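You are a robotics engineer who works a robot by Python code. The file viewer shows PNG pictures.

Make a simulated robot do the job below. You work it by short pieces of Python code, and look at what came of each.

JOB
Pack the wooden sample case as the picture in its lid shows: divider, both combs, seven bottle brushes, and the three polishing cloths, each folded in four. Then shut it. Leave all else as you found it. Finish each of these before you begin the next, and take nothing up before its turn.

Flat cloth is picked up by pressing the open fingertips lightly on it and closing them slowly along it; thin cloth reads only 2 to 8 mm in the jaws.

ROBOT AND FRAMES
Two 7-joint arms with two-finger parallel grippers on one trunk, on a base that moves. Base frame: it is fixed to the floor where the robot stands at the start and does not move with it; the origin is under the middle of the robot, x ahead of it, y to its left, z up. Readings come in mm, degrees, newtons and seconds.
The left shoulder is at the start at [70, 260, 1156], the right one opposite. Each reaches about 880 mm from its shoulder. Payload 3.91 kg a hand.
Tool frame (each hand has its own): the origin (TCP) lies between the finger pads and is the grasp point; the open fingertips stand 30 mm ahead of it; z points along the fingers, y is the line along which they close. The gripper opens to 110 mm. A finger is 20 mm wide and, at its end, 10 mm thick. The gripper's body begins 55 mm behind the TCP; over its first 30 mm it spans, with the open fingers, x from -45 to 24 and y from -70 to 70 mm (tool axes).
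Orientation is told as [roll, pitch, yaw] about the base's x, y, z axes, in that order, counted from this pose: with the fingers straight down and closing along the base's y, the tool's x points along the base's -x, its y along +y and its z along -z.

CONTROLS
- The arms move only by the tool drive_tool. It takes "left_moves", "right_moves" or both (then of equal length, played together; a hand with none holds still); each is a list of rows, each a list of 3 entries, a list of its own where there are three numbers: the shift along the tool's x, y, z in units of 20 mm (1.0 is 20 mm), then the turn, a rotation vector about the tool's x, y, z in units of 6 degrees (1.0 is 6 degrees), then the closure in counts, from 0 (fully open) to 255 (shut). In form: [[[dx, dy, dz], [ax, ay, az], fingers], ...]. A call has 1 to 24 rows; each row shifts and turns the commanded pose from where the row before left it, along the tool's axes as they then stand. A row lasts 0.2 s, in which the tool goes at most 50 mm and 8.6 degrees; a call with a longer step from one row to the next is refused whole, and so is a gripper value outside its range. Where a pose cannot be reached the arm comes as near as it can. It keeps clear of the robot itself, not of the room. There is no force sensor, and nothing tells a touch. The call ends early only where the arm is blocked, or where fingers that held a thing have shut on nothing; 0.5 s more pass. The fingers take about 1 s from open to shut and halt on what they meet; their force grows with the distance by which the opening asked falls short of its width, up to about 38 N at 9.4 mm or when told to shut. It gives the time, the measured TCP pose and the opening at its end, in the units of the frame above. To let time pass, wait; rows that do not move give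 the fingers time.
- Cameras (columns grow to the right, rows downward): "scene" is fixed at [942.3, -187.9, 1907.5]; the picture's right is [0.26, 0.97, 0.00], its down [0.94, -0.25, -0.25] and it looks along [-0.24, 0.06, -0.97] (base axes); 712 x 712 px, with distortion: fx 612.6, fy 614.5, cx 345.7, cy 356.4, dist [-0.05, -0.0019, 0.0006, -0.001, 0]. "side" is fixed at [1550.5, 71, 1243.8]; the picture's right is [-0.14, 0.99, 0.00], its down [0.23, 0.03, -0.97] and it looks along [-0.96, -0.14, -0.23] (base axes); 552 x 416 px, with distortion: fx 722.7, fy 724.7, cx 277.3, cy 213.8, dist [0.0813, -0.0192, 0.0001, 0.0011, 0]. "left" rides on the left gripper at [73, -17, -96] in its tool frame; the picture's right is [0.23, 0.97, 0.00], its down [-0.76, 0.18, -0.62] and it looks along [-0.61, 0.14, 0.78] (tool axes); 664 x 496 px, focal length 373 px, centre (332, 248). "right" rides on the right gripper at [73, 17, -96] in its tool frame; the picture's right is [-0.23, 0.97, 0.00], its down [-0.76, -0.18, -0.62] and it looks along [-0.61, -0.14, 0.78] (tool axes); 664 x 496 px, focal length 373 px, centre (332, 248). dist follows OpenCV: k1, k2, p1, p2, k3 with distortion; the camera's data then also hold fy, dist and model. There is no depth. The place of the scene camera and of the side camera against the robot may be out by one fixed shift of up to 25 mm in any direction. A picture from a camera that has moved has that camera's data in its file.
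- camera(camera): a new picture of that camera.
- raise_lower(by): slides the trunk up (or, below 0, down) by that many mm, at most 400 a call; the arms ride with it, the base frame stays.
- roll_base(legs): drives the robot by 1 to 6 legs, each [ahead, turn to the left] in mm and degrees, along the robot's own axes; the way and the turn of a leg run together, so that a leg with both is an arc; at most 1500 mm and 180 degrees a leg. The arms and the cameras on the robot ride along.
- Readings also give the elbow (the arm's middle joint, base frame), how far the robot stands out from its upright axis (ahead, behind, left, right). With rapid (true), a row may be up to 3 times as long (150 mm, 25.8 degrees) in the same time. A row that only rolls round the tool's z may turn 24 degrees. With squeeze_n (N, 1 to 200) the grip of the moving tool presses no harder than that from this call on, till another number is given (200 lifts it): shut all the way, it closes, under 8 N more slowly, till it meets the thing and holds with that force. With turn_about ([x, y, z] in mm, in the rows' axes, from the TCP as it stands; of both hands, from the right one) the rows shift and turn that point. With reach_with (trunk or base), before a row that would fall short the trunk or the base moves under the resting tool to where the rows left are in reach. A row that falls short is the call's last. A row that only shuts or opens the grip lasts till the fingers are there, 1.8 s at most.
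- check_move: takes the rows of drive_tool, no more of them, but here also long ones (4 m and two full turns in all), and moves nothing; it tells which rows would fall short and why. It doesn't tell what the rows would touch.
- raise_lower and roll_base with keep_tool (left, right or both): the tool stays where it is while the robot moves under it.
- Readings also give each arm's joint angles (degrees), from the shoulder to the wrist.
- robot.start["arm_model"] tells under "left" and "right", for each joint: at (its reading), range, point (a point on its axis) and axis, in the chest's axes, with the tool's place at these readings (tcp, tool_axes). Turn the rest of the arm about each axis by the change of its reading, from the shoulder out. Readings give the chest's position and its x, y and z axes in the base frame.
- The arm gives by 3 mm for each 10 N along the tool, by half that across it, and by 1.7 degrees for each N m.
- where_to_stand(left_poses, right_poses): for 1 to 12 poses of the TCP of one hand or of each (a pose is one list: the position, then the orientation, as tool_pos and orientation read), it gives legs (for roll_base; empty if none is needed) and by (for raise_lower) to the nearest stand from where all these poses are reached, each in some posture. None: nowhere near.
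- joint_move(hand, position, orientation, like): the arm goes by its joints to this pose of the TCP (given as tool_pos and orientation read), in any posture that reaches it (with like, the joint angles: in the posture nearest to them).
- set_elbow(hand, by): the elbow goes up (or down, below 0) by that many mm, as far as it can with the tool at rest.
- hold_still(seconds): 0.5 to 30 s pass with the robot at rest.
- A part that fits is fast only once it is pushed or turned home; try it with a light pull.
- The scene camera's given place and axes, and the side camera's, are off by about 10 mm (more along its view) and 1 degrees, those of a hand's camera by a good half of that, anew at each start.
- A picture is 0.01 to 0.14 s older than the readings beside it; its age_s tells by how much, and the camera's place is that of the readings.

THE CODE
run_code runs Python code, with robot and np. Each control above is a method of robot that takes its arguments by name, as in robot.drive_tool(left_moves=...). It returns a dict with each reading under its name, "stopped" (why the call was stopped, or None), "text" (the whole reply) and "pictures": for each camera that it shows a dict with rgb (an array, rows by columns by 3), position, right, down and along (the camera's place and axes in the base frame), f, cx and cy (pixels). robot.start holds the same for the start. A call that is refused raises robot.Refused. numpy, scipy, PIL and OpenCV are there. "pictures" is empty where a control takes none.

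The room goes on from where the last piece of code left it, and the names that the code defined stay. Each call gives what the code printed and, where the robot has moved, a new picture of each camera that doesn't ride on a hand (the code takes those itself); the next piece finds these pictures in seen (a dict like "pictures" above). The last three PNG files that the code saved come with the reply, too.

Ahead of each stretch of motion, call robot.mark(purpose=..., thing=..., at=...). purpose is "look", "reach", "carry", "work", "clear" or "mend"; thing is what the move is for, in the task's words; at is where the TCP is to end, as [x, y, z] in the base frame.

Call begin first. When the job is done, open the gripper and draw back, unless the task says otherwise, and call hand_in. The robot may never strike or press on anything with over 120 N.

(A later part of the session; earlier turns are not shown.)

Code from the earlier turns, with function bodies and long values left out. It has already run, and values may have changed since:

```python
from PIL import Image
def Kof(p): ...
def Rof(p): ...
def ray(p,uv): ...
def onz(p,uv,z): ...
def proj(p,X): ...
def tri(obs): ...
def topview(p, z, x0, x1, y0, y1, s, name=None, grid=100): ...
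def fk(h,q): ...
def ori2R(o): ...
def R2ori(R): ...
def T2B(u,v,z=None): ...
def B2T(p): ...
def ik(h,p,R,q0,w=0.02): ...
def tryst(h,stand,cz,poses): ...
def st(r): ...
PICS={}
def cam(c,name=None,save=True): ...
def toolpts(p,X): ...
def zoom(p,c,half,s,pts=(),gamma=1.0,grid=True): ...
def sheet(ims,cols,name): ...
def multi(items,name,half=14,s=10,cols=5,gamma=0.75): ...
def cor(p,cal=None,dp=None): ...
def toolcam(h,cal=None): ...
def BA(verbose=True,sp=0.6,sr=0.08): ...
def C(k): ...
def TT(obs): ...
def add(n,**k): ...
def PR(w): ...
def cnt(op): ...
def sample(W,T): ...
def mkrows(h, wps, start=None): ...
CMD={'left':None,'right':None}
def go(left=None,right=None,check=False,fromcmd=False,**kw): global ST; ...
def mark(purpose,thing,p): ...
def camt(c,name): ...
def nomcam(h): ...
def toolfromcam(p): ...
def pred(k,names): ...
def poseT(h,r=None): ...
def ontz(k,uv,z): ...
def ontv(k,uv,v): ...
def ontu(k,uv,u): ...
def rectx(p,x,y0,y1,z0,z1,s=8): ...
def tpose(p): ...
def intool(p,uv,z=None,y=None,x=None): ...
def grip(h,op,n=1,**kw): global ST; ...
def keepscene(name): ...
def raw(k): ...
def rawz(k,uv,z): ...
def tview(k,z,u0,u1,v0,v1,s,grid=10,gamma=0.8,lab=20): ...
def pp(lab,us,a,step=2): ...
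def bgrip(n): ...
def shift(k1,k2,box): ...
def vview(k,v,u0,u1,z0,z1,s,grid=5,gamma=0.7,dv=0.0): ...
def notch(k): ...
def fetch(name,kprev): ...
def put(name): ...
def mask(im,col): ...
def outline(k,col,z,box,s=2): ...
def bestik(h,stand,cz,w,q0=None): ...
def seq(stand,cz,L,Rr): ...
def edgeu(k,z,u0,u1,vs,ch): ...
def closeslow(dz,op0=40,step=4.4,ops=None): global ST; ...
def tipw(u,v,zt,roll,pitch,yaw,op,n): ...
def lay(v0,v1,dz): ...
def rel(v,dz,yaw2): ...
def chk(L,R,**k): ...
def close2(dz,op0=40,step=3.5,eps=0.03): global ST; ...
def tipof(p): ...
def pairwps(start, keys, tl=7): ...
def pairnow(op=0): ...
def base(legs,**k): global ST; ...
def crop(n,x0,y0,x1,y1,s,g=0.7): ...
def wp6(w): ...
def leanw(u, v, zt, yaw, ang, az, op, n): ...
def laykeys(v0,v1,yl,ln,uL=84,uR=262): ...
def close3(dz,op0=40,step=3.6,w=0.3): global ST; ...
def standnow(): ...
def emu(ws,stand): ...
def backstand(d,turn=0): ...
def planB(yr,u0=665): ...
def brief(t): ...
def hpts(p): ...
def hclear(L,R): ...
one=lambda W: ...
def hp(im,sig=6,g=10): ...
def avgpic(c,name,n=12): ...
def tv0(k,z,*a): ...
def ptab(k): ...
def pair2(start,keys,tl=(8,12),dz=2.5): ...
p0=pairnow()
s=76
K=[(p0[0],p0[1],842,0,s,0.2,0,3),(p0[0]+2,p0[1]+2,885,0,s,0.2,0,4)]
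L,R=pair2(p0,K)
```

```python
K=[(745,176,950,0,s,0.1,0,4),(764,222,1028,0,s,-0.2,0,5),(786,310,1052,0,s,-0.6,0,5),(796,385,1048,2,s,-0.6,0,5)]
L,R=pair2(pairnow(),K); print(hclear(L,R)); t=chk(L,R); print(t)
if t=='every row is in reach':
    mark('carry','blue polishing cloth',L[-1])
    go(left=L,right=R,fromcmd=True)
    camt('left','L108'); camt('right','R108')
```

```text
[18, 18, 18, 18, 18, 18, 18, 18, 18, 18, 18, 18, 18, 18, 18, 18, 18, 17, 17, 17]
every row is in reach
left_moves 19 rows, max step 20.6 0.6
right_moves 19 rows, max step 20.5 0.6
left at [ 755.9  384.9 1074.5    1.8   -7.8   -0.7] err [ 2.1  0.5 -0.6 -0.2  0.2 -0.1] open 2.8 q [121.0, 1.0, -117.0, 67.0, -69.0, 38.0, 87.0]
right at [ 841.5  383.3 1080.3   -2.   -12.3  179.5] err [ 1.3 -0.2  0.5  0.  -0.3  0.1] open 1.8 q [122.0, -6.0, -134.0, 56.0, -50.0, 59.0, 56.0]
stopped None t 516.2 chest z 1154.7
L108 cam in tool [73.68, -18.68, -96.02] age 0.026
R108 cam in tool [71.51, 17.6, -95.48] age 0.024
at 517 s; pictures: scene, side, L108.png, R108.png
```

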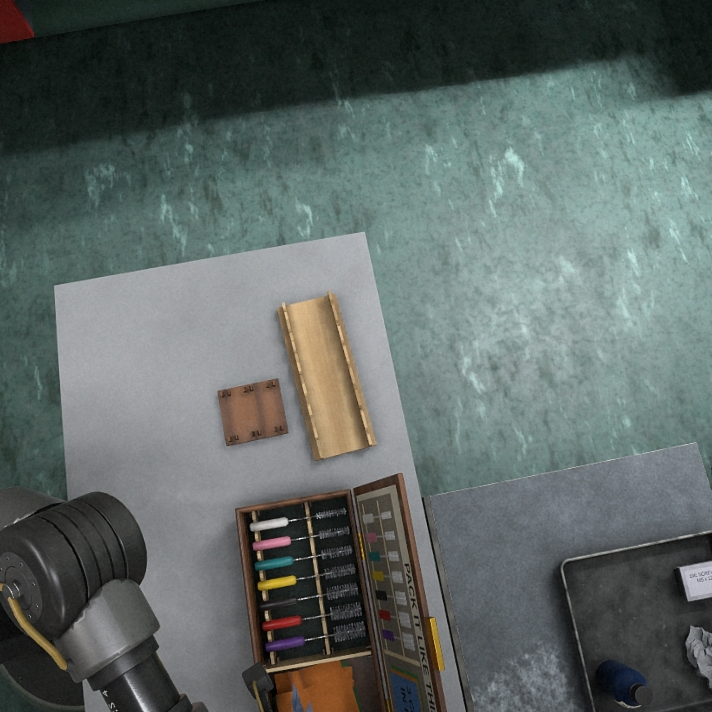

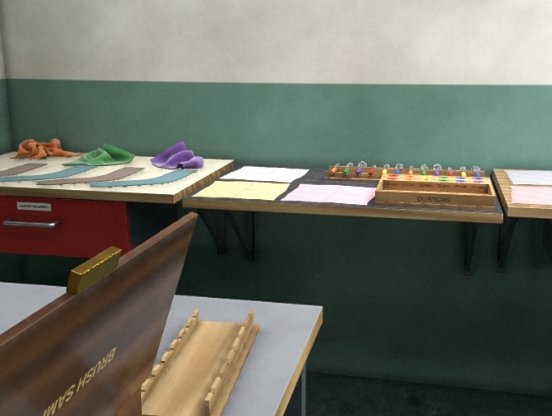

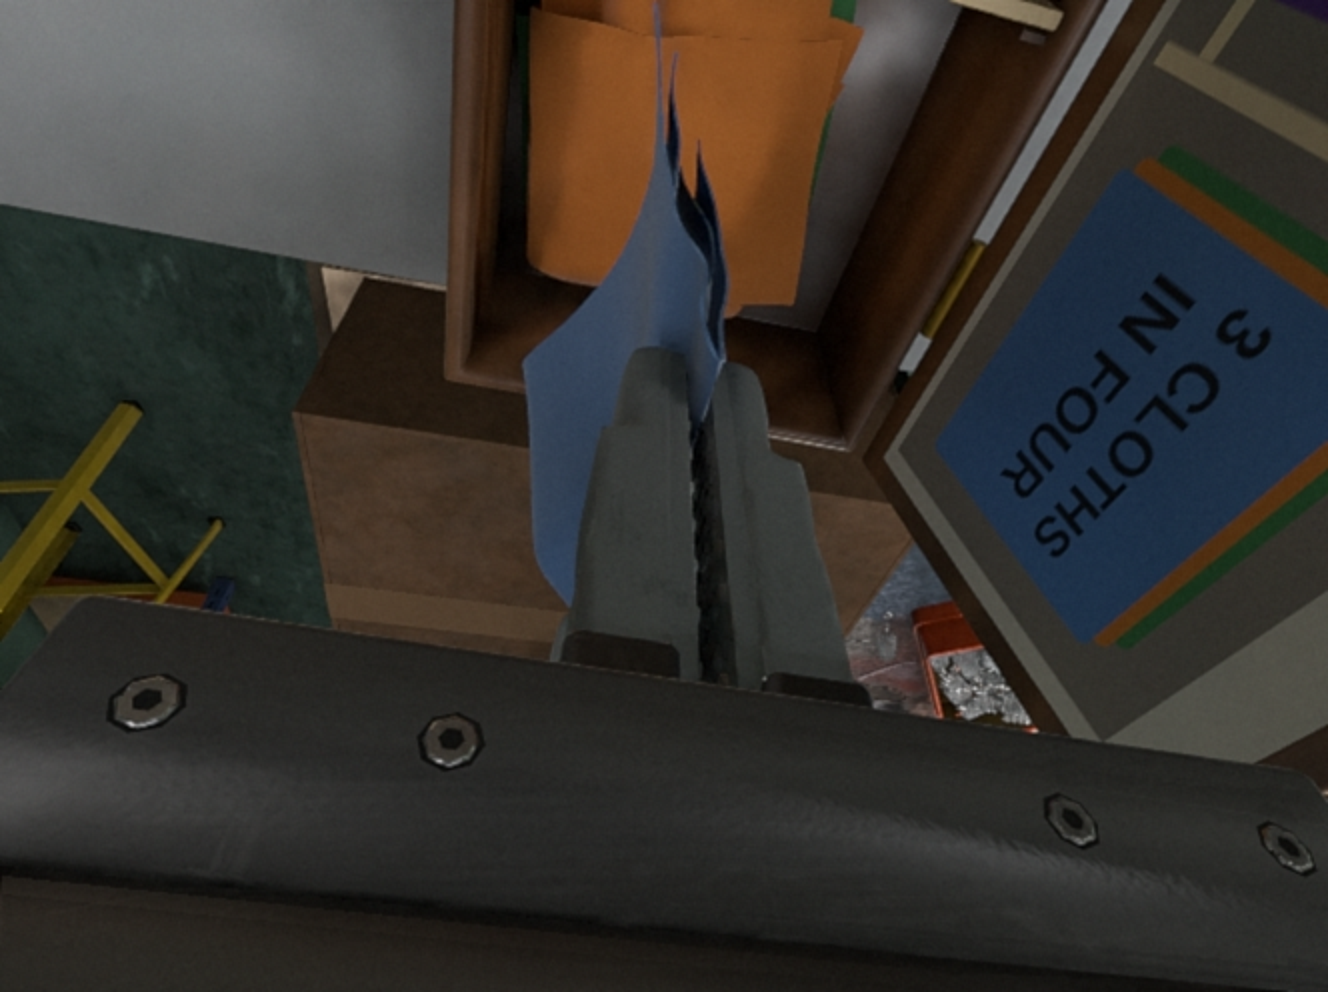

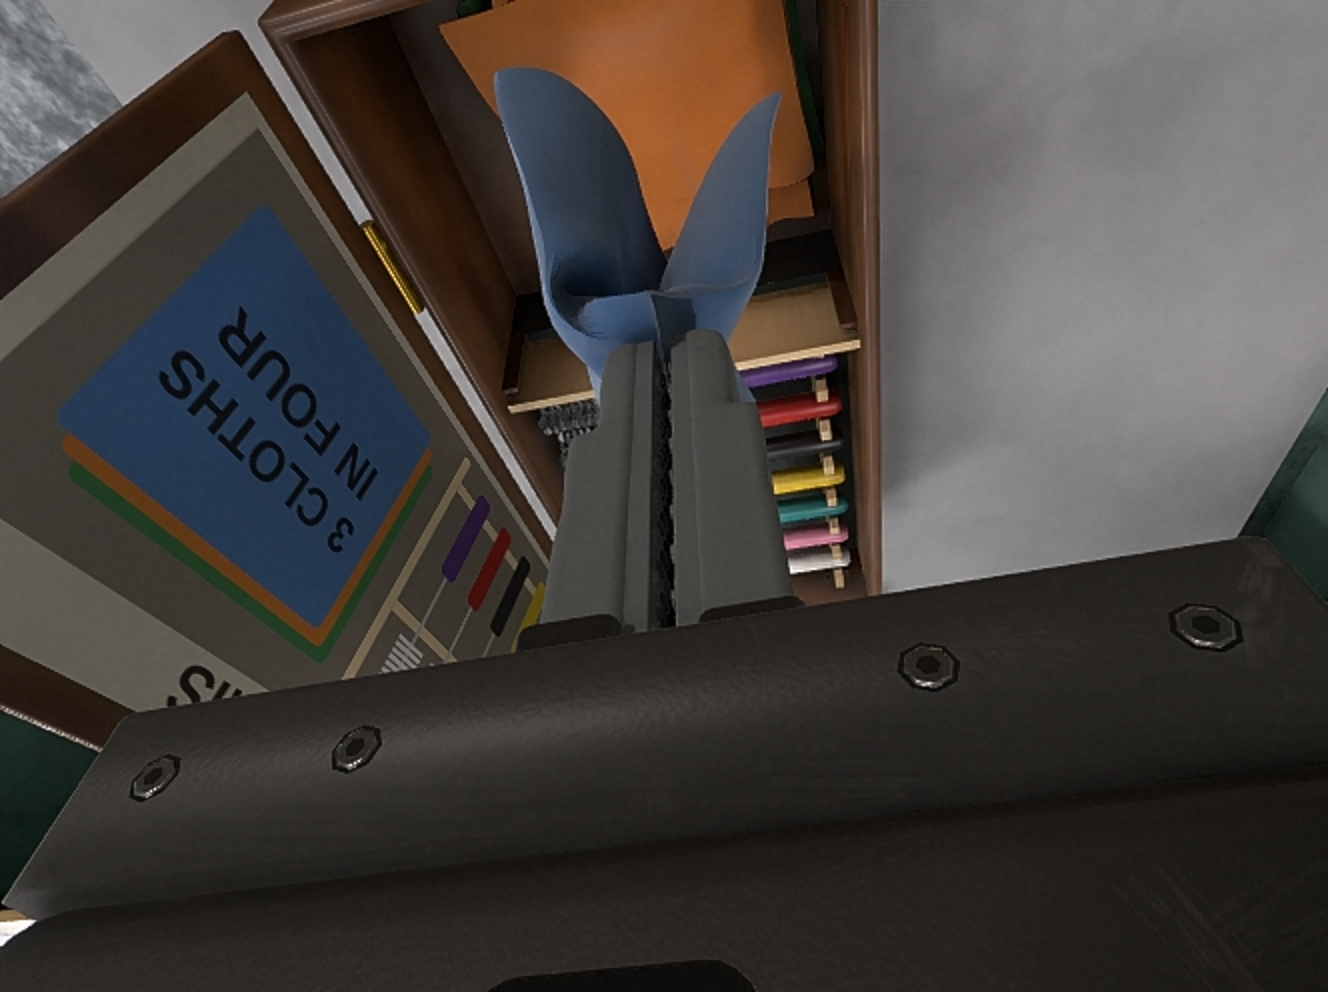

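```python
print('near right',TT({'L108':(525/2,362/2),'R108':(780/2,94/2)}))
tl_=tipof(poseT('left')); tr_=tipof(poseT('right')); print(tl_,tr_)
for nm,px in [('near-left outer',(656,-8)),('2nd',(677,52)),('3rd',(699,142))]:
    print(nm,[ontz('L108',(px[0]/2,px[1]/2),z).round(0).tolist() for z in (930,940,950,960)])
print('far right',[ontz('R108',(498/2,72/2),z).round(0).tolist() for z in (930,940,950,960)])
PICS['S108']=seen['scene']; PICS['S108']['cam']='scene'
sheet([zoom(PICS['S108'],(300,682),30,16,(),0.6)],1,'a.png')
```

```text
near right (array([835.6, 349.4, 944.1]), [1.0, 1.0])
[ 760.   385.8 1044.8] [ 835.1  384.4 1051. ]
near-left outer [[721.0, 371.0, 930.0], [719.0, 370.0, 940.0], [717.0, 370.0, 950.0], [715.0, 369.0, 960.0]]
2nd [[734.0, 379.0, 930.0], [731.0, 378.0, 940.0], [728.0, 378.0, 950.0], [725.0, 377.0, 960.0]]
3rd [[755.0, 391.0, 930.0], [752.0, 390.0, 940.0], [748.0, 388.0, 950.0], [744.0, 387.0, 960.0]]
far right [[855.0, 428.0, 930.0], [859.0, 425.0, 940.0], [862.0, 423.0, 950.0], [866.0, 420.0, 960.0]]
at 517 s; pictures: a.png
```

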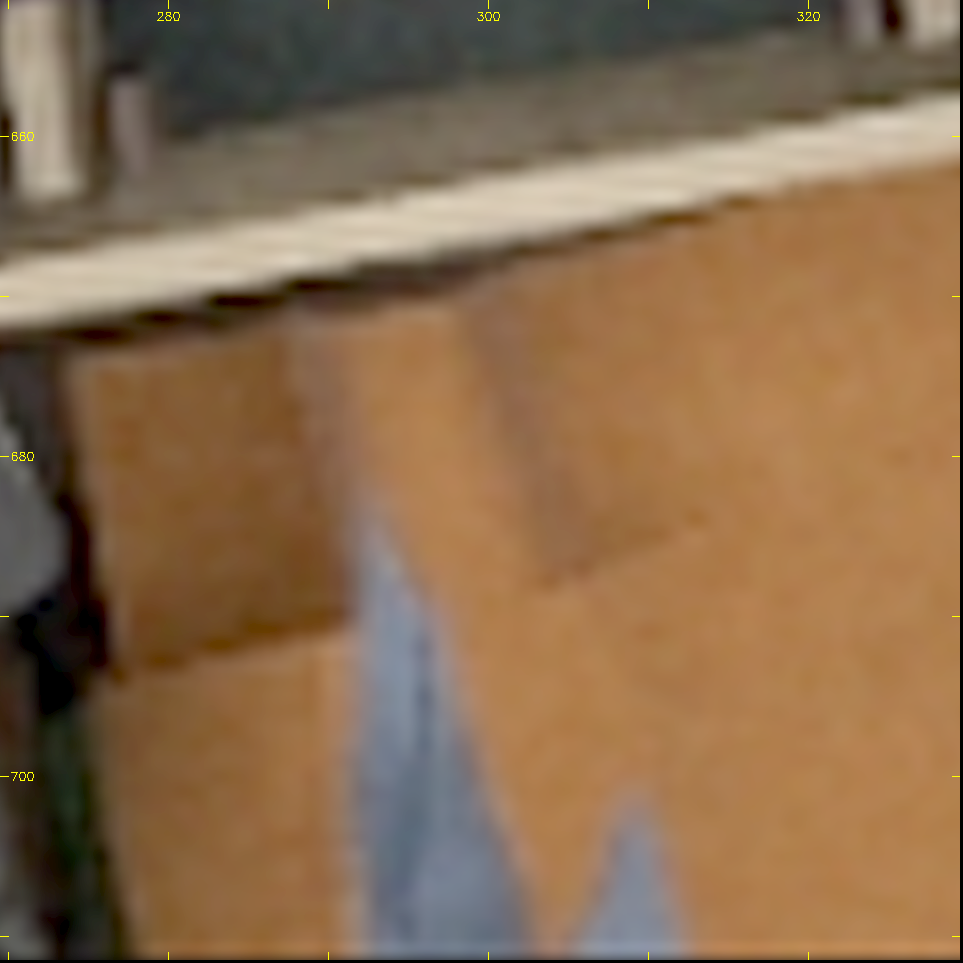

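```python
K=[(799,410,1034,6,s,-0.6,0,3),(800,432,1007,11,s,-0.6,0,3),(800,456,984,19,s,1,0,3),(800,478,963,27,s,6,0,4)]
L,R=pair2(pairnow(),K); print(hclear(L,R)); t=chk(L,R); print(t)
K2=[(800,478,948,28,s,6,0,2),(800,468,940,27,s,5,0,2),(800,447,937,25,s,3,0,3),(800,421,925,21,s,1,0,3),(800,393,900,13,s,-0.6,0,3),(800,370,873,5,s,-0.6,0,3),(800,358,860,0,s,-0.6,0,3)]
La,Ra=pair2(pairnow(),[(*k[:7],1) for k in K+K2]); print(chk(La,Ra))
if t=='every row is in reach':
    mark('carry','blue polishing cloth',L[-1])
    go(left=L,right=R,fromcmd=True)
    camt('left','L109'); camt('right','R109')
```

```text
[17, 17, 16, 15, 15, 14, 13, 12, 11, 10, 9, 8, 8, 8]
every row is in reach
every row is in reach
left_moves 13 rows, max step 11.8 3.0
right_moves 13 rows, max step 11.8 2.8
left at [762.2 460.  985.6  27.   -7.7   5.5] err [ 2.2 -0.1 -1.3 -0.   0.3 -0.5] open 2.8 q [112.0, -1.0, -122.0, 71.0, -62.0, 3.0, 100.0]
right at [ 845.1  468.9  991.3  -26.9  -11.9 -174. ] err [   0.3   -0.1   -0.3    0.1    0.1 -360. ] open 1.8 q [110.0, 0.0, -127.0, 60.0, -36.0, 24.0, 54.0]
stopped None t 520.4 chest z 1154.7
L109 cam in tool [73.87, -18.04, -96.62] age 0.053
R109 cam in tool [71.49, 17.69, -96.12] age 0.028
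at 521 s; pictures: scene, side, L109.png, R109.png
```

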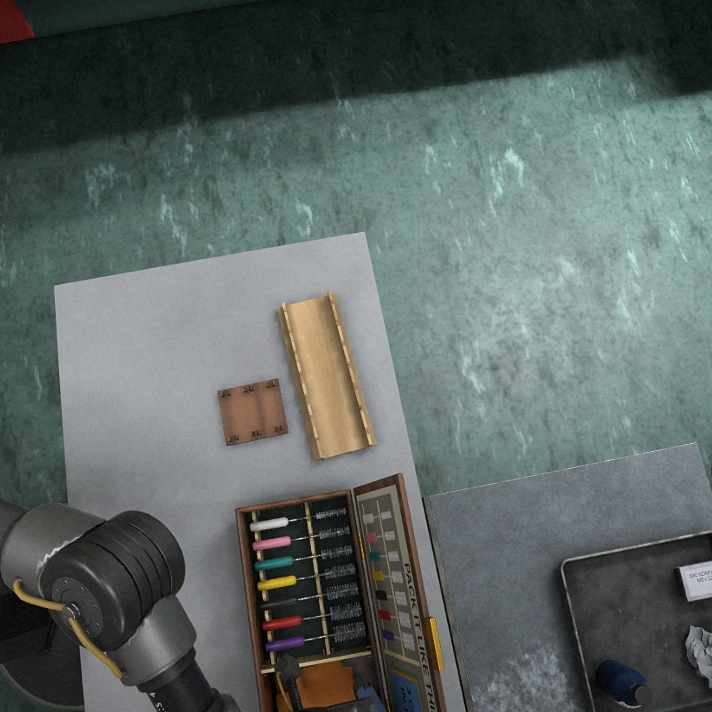

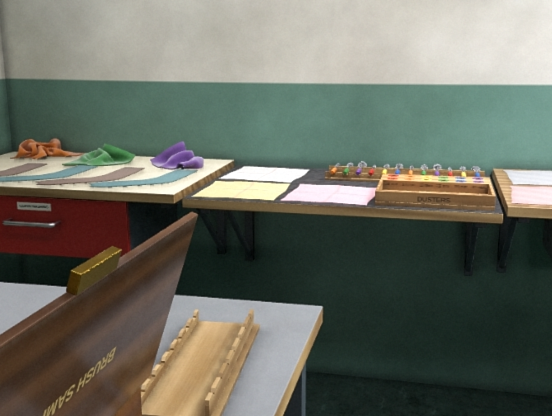

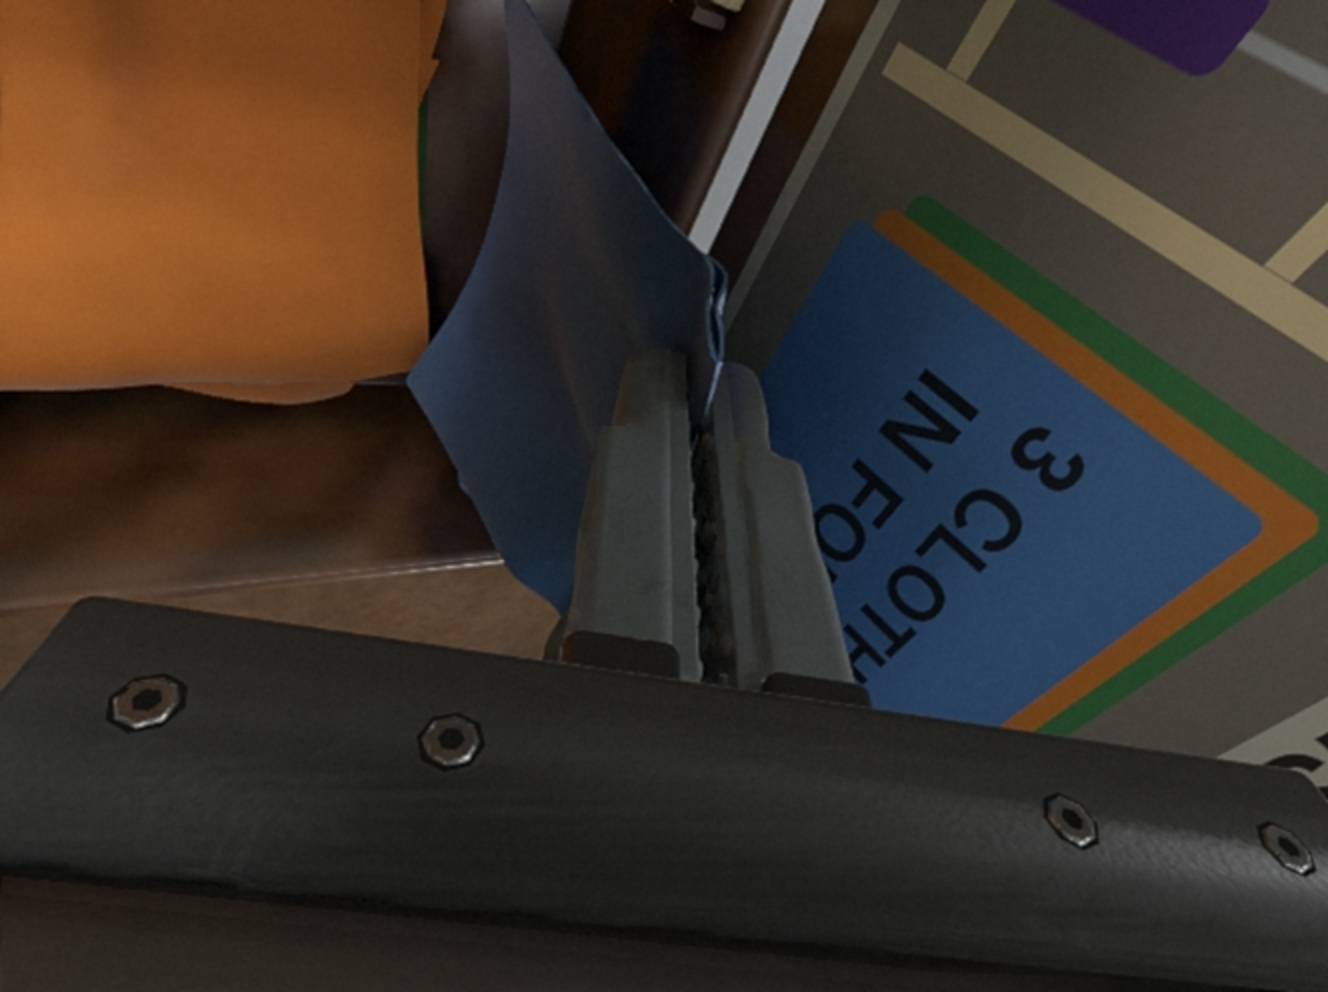

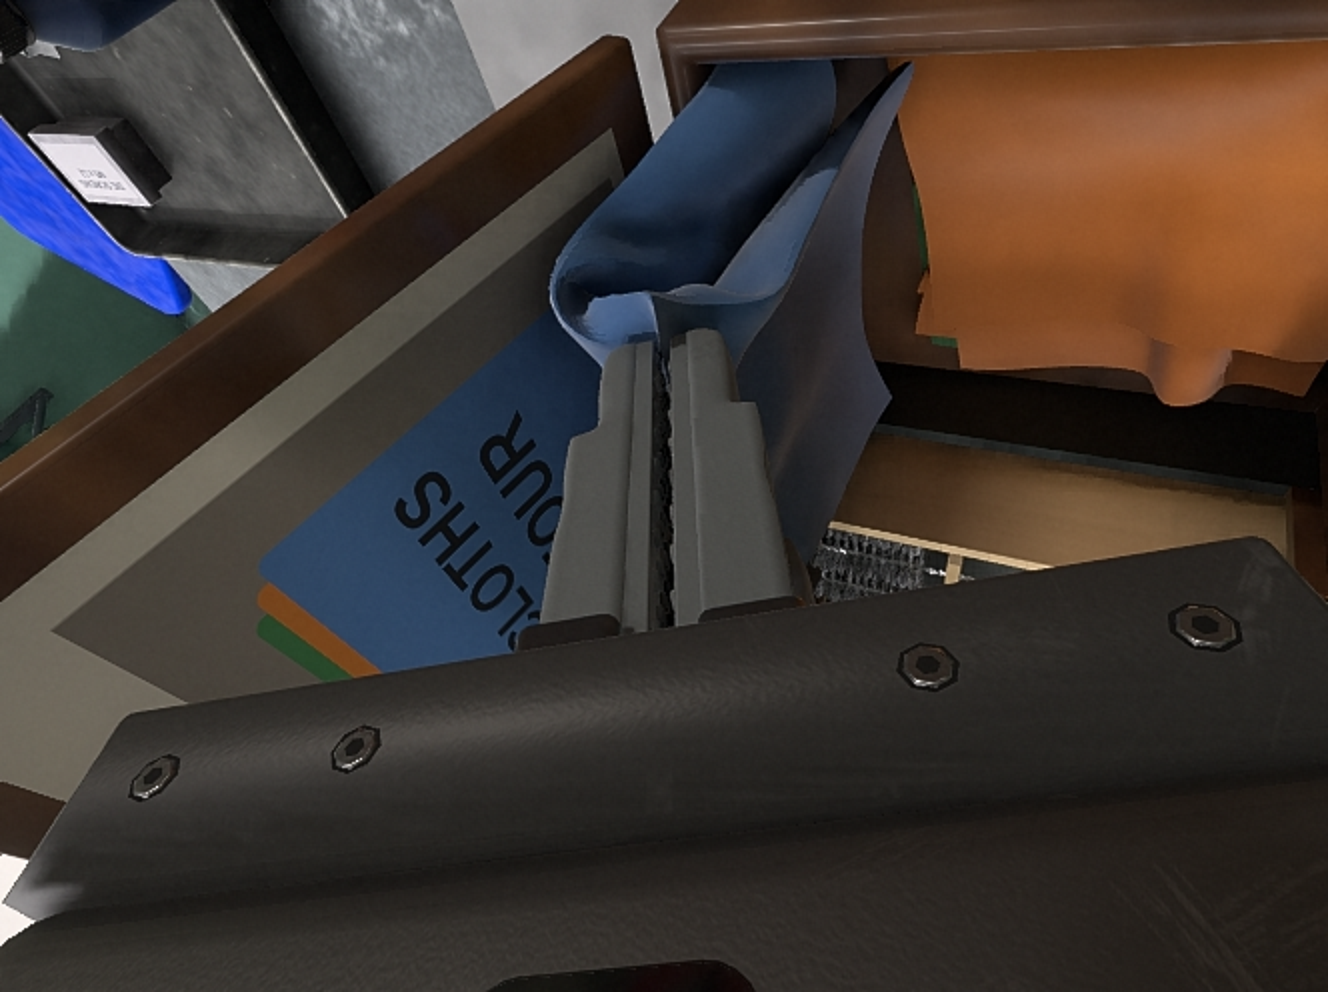

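```python
print('near right',TT({'L109':(408/2,380/2),'R109':(912/2,62/2)}))
print('near left',TT({'L109':(505/2,-3/2),'R109':(891/2,397/2)}))
print('orange far right',TT({'L95':(864/2,439/2),'R95':(324/2,147/2)}))
print(tipof(poseT('left')),tipof(poseT('right')))
```

```text
near right (array([846.3, 457.2, 856.8]), [1.3, 1.3])
near left (array([730.8, 460.1, 861.7]), [0.7, 0.7])
orange far right (array([848.2, 464.1, 848.2]), [0.4, 0.4])
[764.4 473.9 959.2] [838.2 481.8 965.1]
at 521 s; pictures: none, as the robot has not moved
```

```python
def pair3(start,keys,dz0,dz1,nr=4):
    L,R=pair2(start,keys,dz=0); oL=[];oR=[]
    for i,(a,b) in enumerate(zip(L,R)):
        d=dz0+(dz1-dz0)*min(1,(i+1)/nr); oL.append((a[0],a[1],a[2]-d,*a[3:])); oR.append((b[0],b[1],b[2]+d,*b[3:]))
    return oL,oR
K2=[(800,478,949,27,s,6,0,2),(800,468,941,26,s,5,0,2),(800,447,938,24,s,3,0,3),(800,421,927,20,s,1,0,3),(800,393,903,13,s,-0.6,0,3),(800,371,877,5,s,-0.6,0,3),(800,359,862,0,s,-0.6,0,3)]
L,R=pair3(pairnow(),K2,2.5,5); print(hclear(L,R)); t=chk(L,R); print(t)
if t=='every row is in reach':
    mark('carry','blue polishing cloth',L[-1])
    go(left=L,right=R,fromcmd=True)
    camt('left','L110'); camt('right','R110')
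```

```text
[8, 9, 10, 11, 12, 13, 13, 13, 13, 13, 14, 14, 15, 16, 17, 18, 19, 19, 20, 20]
every row is in reach
left_moves 19 rows, max step 11.5 2.8
right_moves 19 rows, max step 12.1 2.8
left at [759.4 358.6 885.8  -0.2  -7.6  -0.7] err [ 1.5 -0.8 -1.  -0.2  0.4 -0.1] open 2.8 q [103.0, 3.0, -119.0, 77.0, -58.0, 19.0, 95.0]
right at [845.2 358.5 896.3   0.2 -12.3 179.3] err [ 1.  -0.  -0.   0.2 -0.3 -0.1] open 1.8 q [105.0, 0.0, -128.0, 66.0, -48.0, 36.0, 57.0]
stopped None t 525.2 chest z 1155.0
L110 cam in tool [73.33, -18.35, -95.98] age 0.038
R110 cam in tool [71.89, 17.88, -95.75] age 0.046
at 525 s; pictures: scene, side, L110.png, R110.png
```

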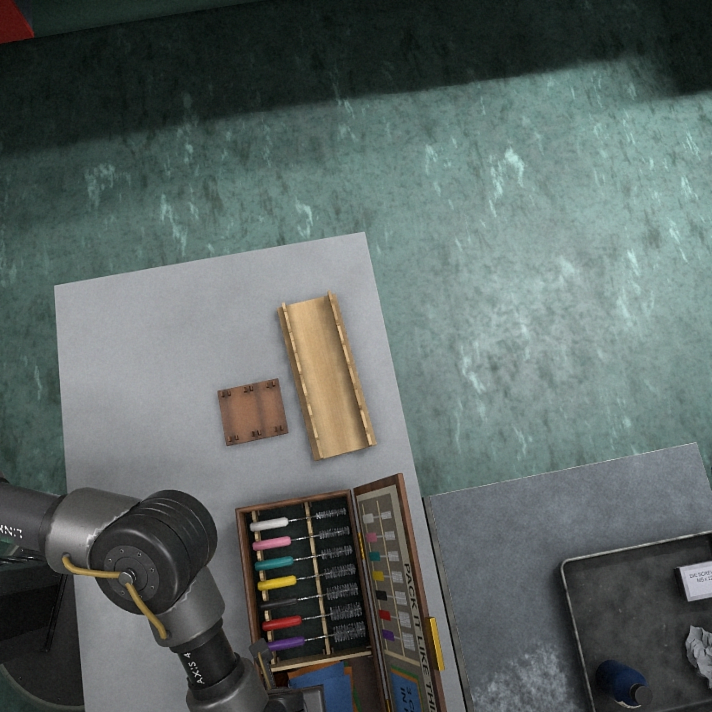

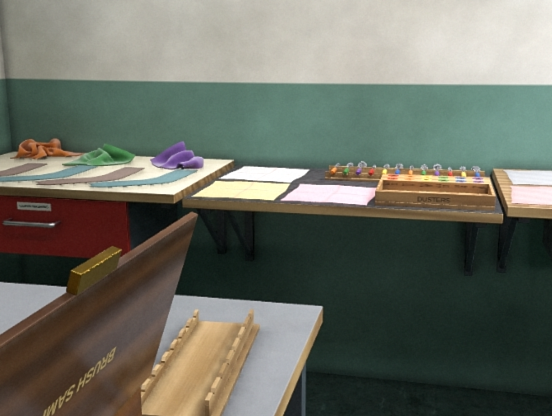

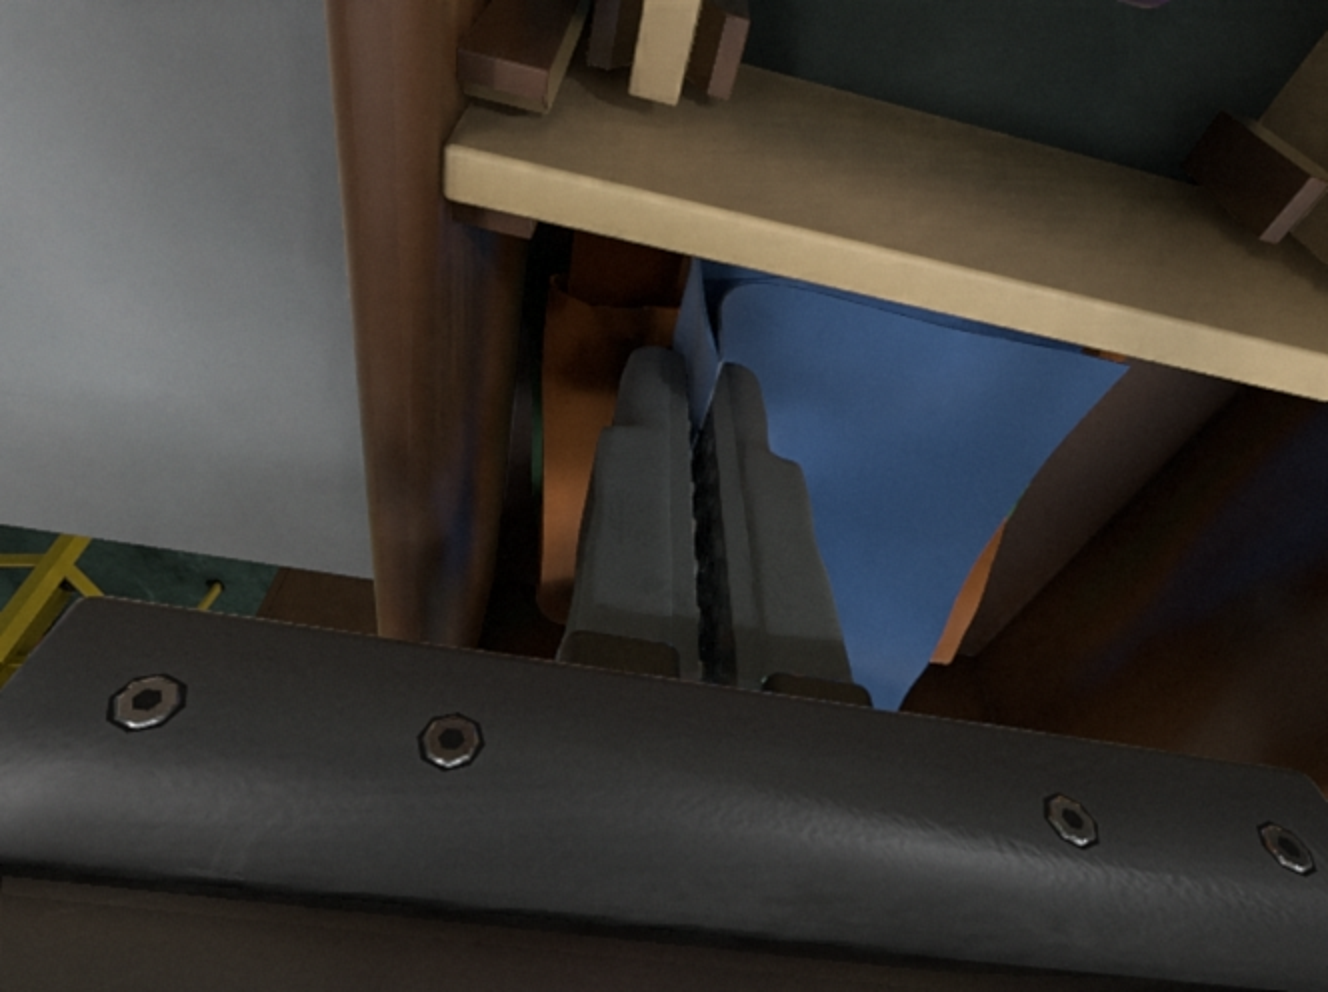

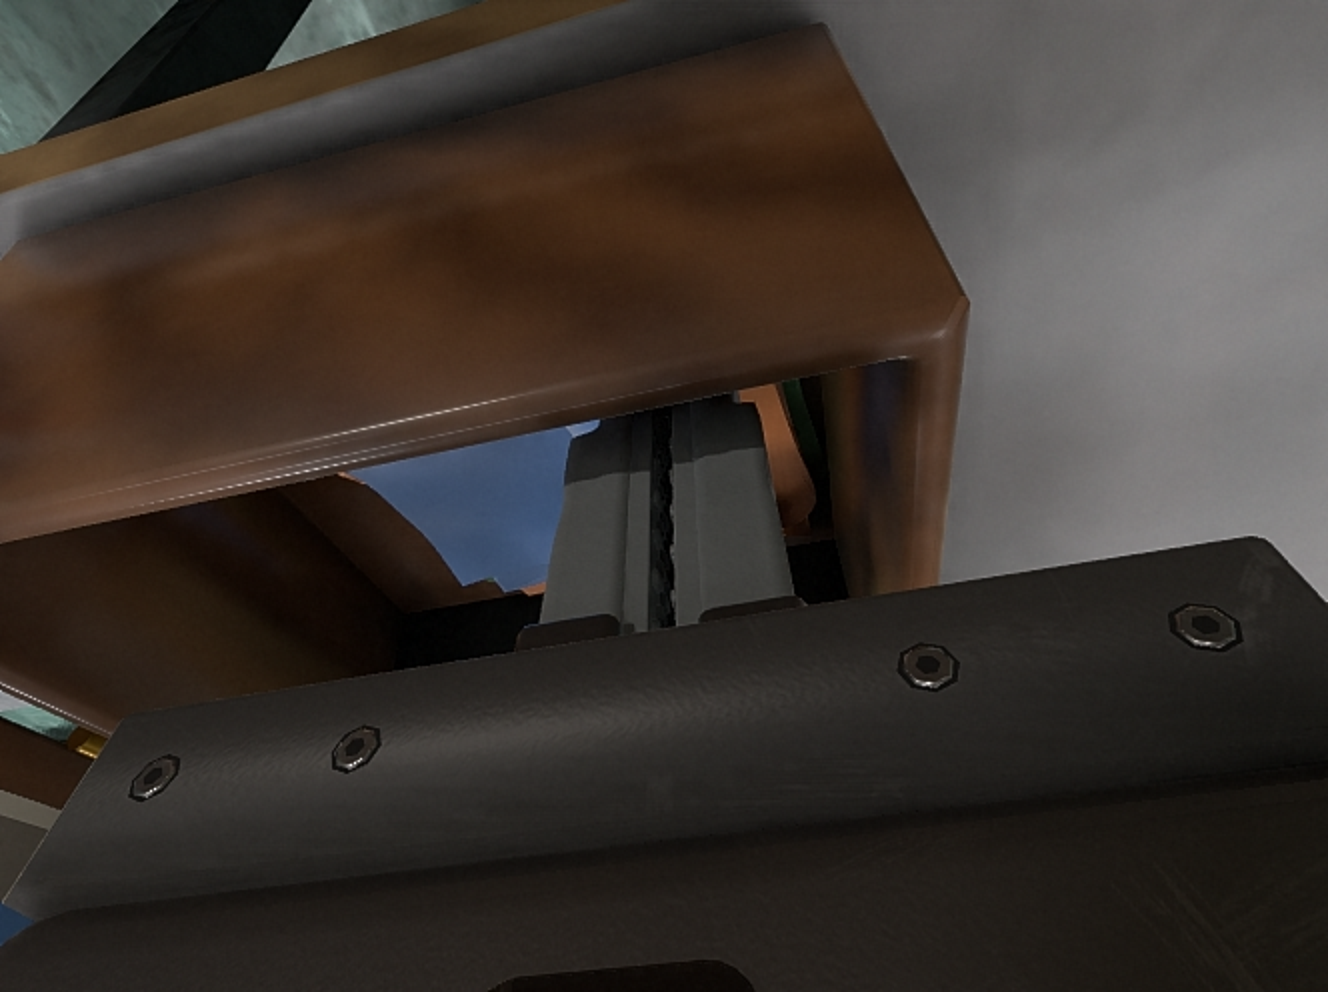

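```python
K=[(800,357,862,0,s,-0.6,16,3),(800,354.5,884,0,s+2,-0.6,17,3),(797,354,940,0,90,-0.6,18,3),(785,350,1000,0,110,-0.6,30,4)]
L,R=pair3(pairnow(),K,5,0,13); print(hclear(L,R)); t=chk(L,R); print(t)
if t=='every row is in reach':
    mark('clear','blue polishing cloth',L[-1])
    go(left=L,right=R,fromcmd=True)
    camt('left','L111'); camt('right','R111')
    sheet([tview('L111',855,700,890,310,500,4),tview('R111',855,700,890,310,500,4)],2,'a.png')
```

```text
[20, 20, 19, 19, 19, 19, 20, 22, 26, 31, 36, 42, 47, 50]
every row is in reach
left_moves 13 rows, max step 21.6 0.0
right_moves 13 rows, max step 20.6 0.0
left at [ 728.1  350.9 1029.3    0.    -7.8   -0.7] err [ 2.3  0.3 -0.4  0.   0.2 -0.1] open 31.0 q [118.0, 9.0, -113.0, 84.0, -66.0, 29.0, 96.0]
right at [ 847.2  349.9 1028.9    0.   -12.2  179.3] err [ 1.   0.6 -0.4  0.  -0.2 -0.1] open 30.8 q [119.0, 1.0, -127.0, 69.0, -54.0, 47.0, 57.0]
stopped None t 529.3 chest z 1153.9
L111 cam in tool [73.29, -18.44, -96.04] age 0.026
R111 cam in tool [71.9, 17.66, -95.55] age 0.034
at 529 s; pictures: scene, side, L111.png, R111.png, a.png
```

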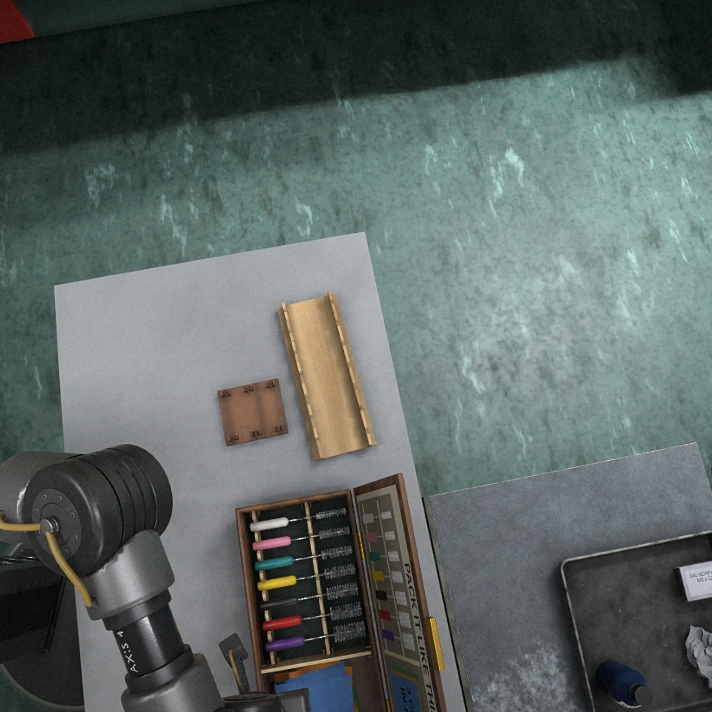

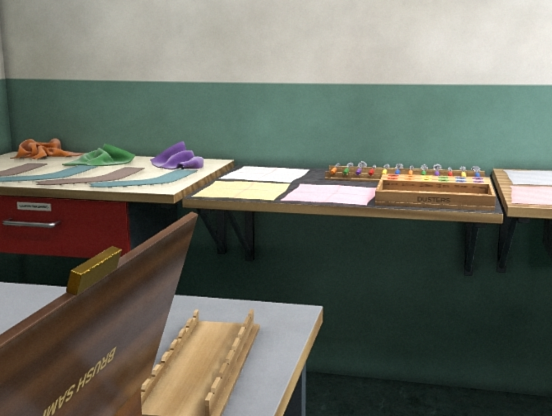

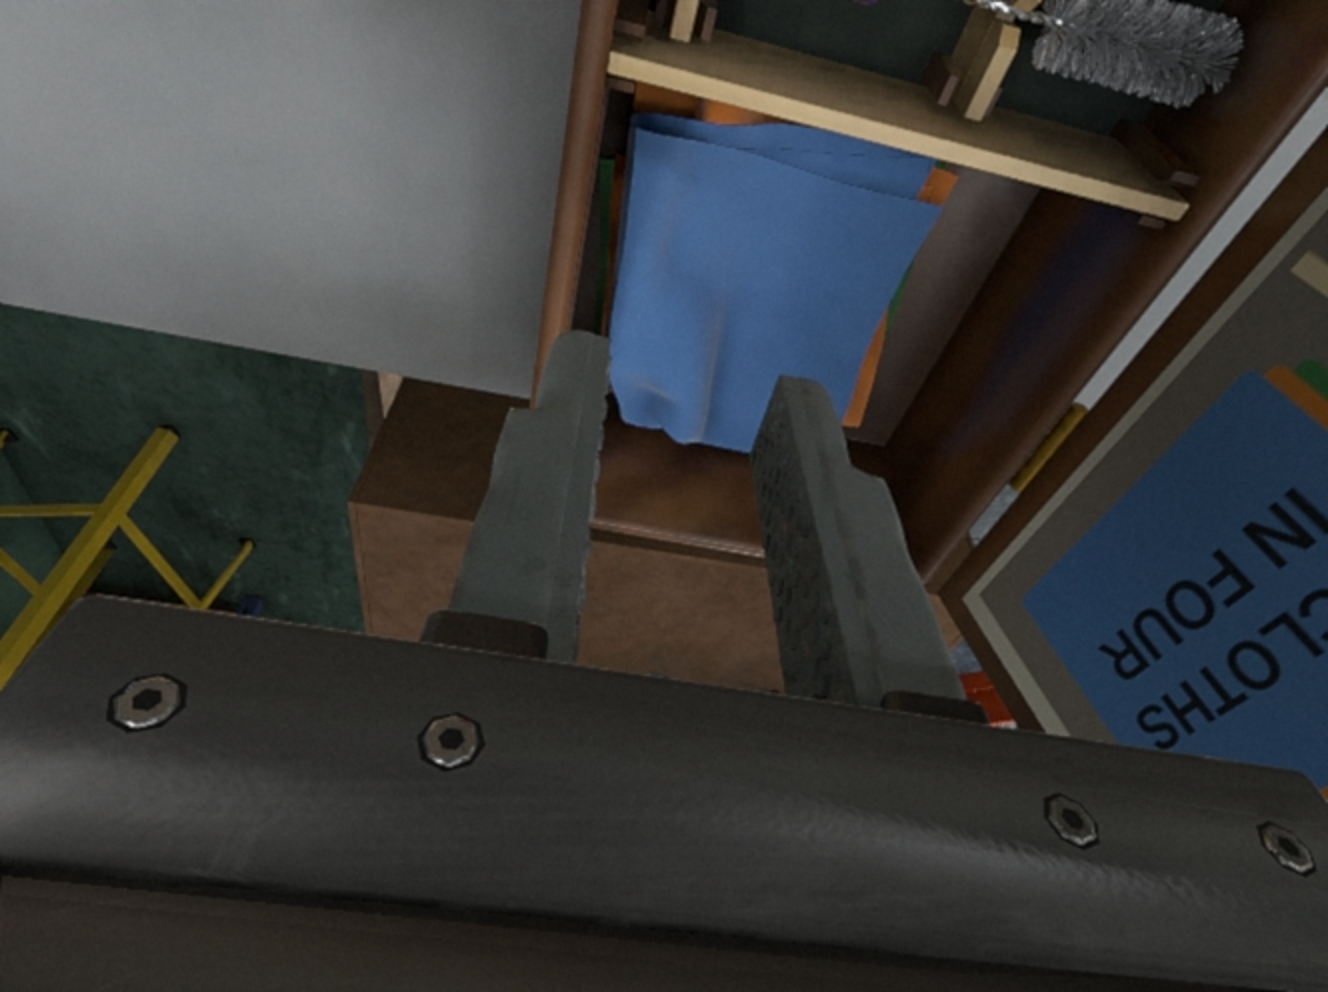

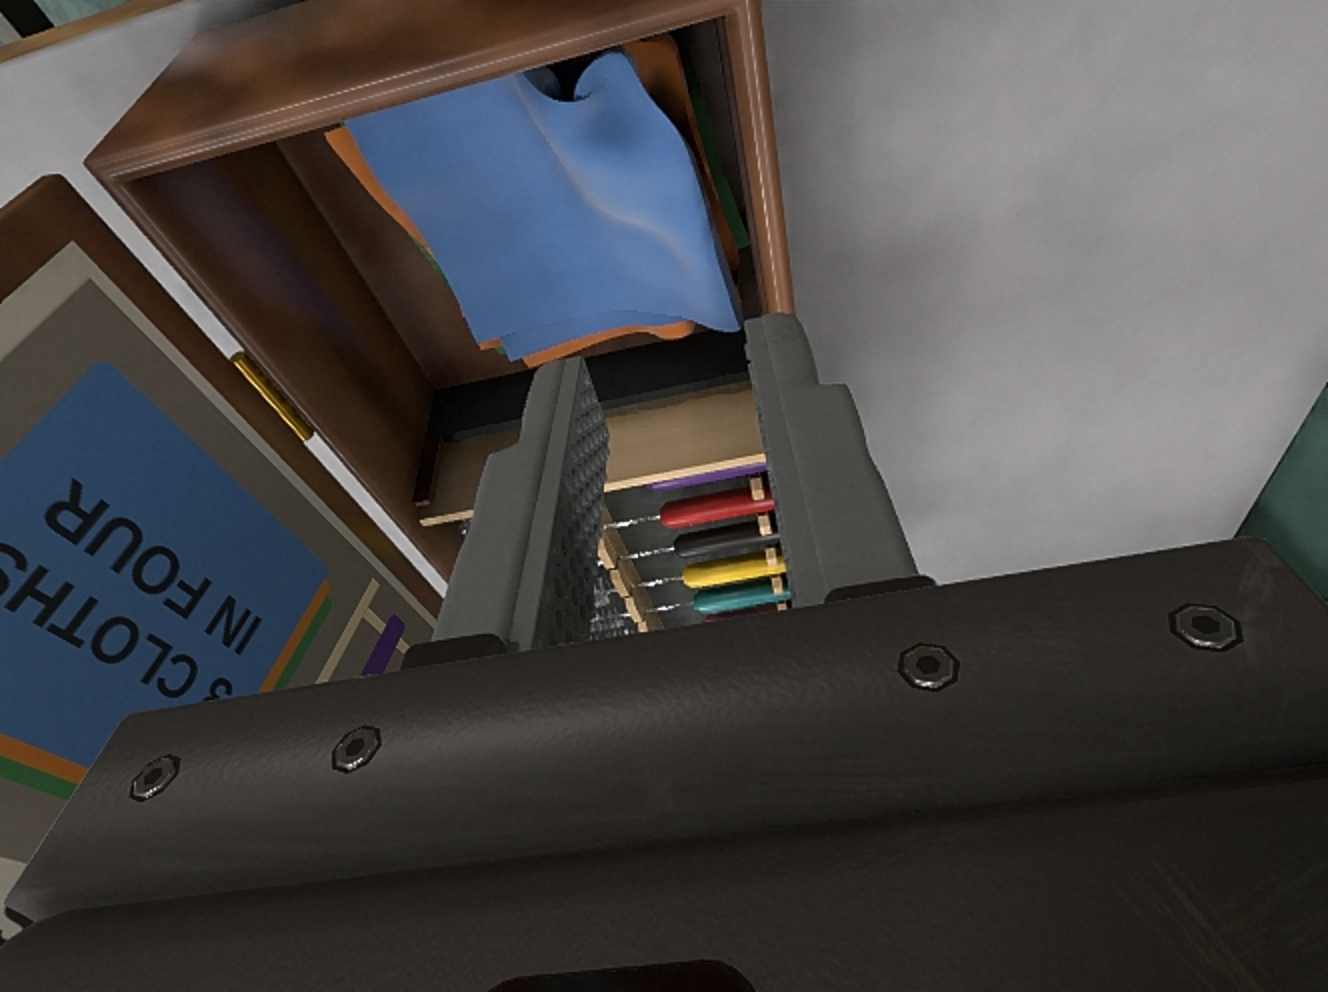

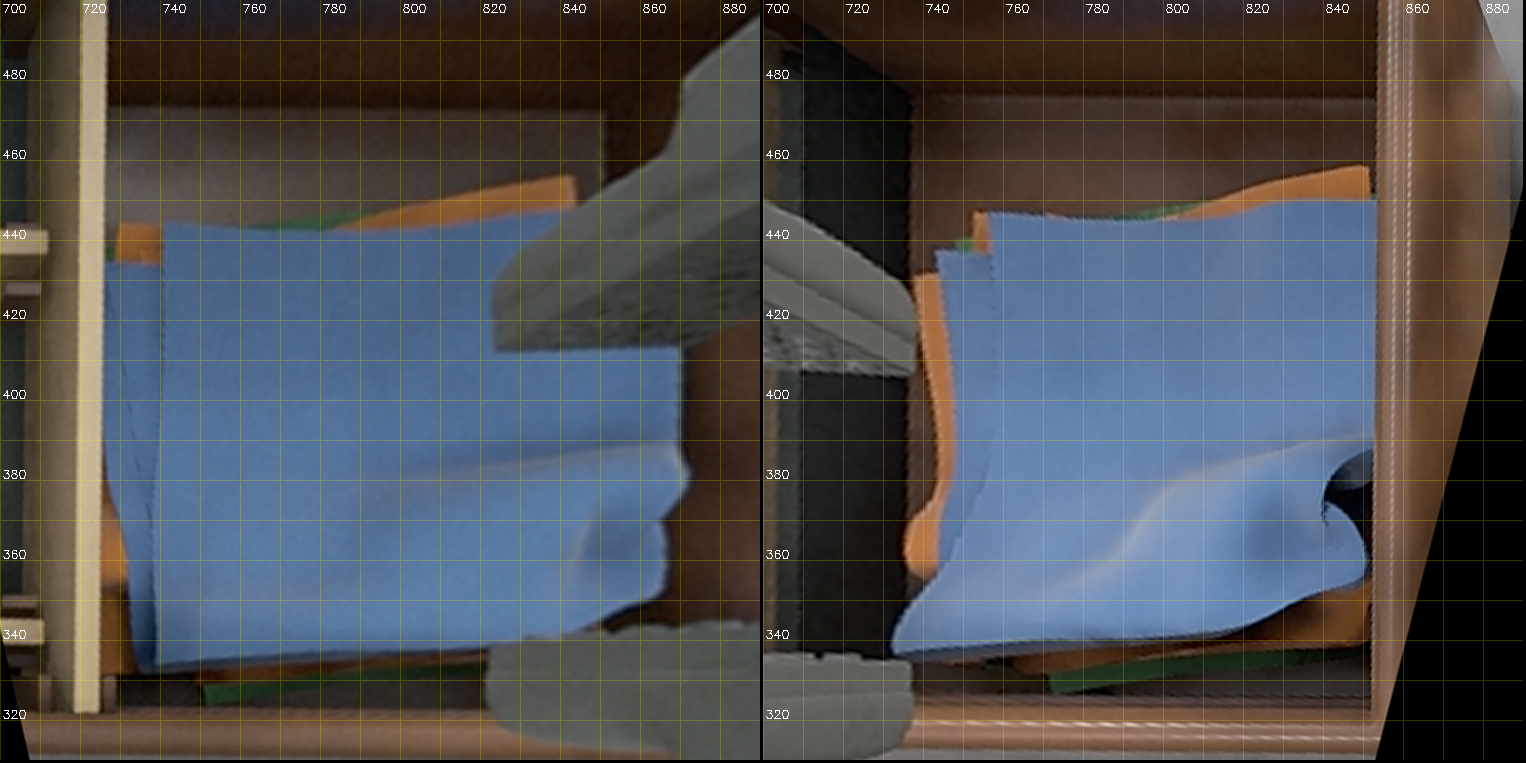

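```python
avgpic('left','L111a',8); avgpic('right','R111a',8)
sheet([crop('L111a',290,150,400,240,8,0.6),crop('R111a',230,10,340,100,8,0.6)],2,'a.png')
print('near left top',TT({'L111':(636/2,127/2),'R111':(738/2,329/2)}))
print('far left top',TT({'L111':(943/2,207/2),'R111':(478/2,344/2)}))
print('far left low',TT({'L111':(935/2,160/2),'R111':(512/2,361/2)}))
print('hump',TT({'L111':(692/2,441/2),'R111':(553/2,95/2)}),TT({'L111':(663/2,428/2),'R111':(576/2,92/2)}))
print('corner',TT({'L111':(622/2,420/2),'R111':(628/2,55/2)}))
ims=[]
for z in (845,860,870,880): ims+= [tview('L111a',z,780,880,320,420,5),tview('R111a',z,780,880,320,420,5)]
sheet(ims,4,'b.png')
```

```text
near left top (array([736.9, 335.8, 860.2]), [1.6, 1.6])
far left top (array([746.1, 451.6, 841.7]), [0.8, 0.8])
far left low (array([731.6, 441.4, 840.1]), [0.9, 0.9])
hump (array([850.8, 379. , 876.1]), [2.1, 2.1]) (array([849.2, 369.1, 873.7]), [1.2, 1.2])
corner (array([853.3, 351.7, 868.6]), [1.1, 1.1])
at 529 s; pictures: a.png
```

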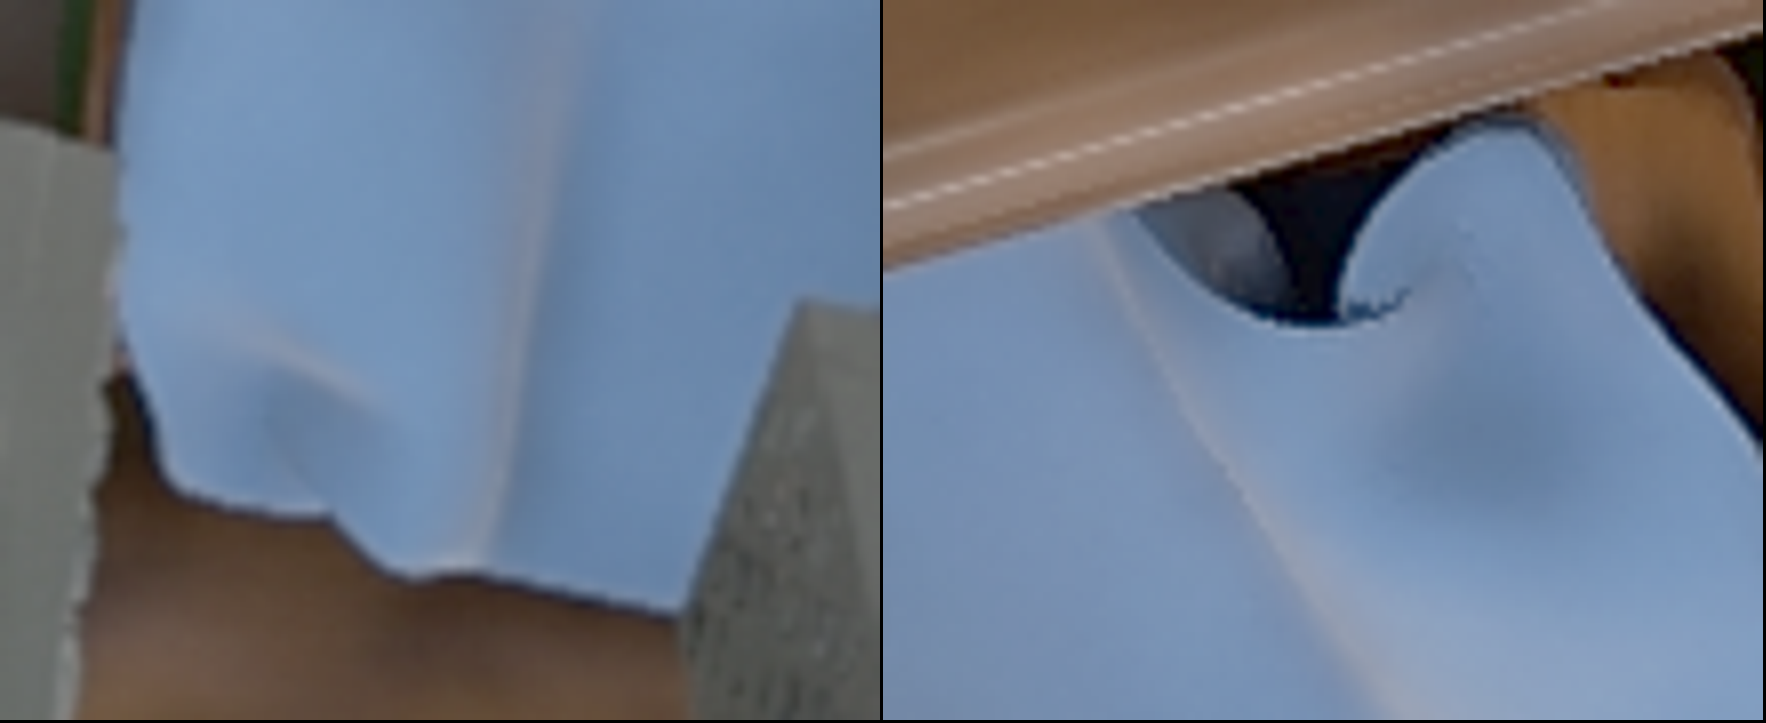

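```python
avgpic('scene','S112',10); avgpic('side','D112',10)
sheet([zoom(PICS['S112'],(432,642),40,11,(),0.6),zoom(PICS['D112'],(95,272),40,11,(),0.6)],2,'a.png')
sheet([zoom(PICS['S112'],(378,495),40,11,(),0.6),zoom(PICS['D112'],(180,235),40,11,(),0.6)],2,'b.png')
Image.fromarray(PICS['D112']['rgb']).resize((1104,832),Image.BICUBIC).save('c.png')
```

```text
at 529 s; pictures: a.png, b.png, c.png
```

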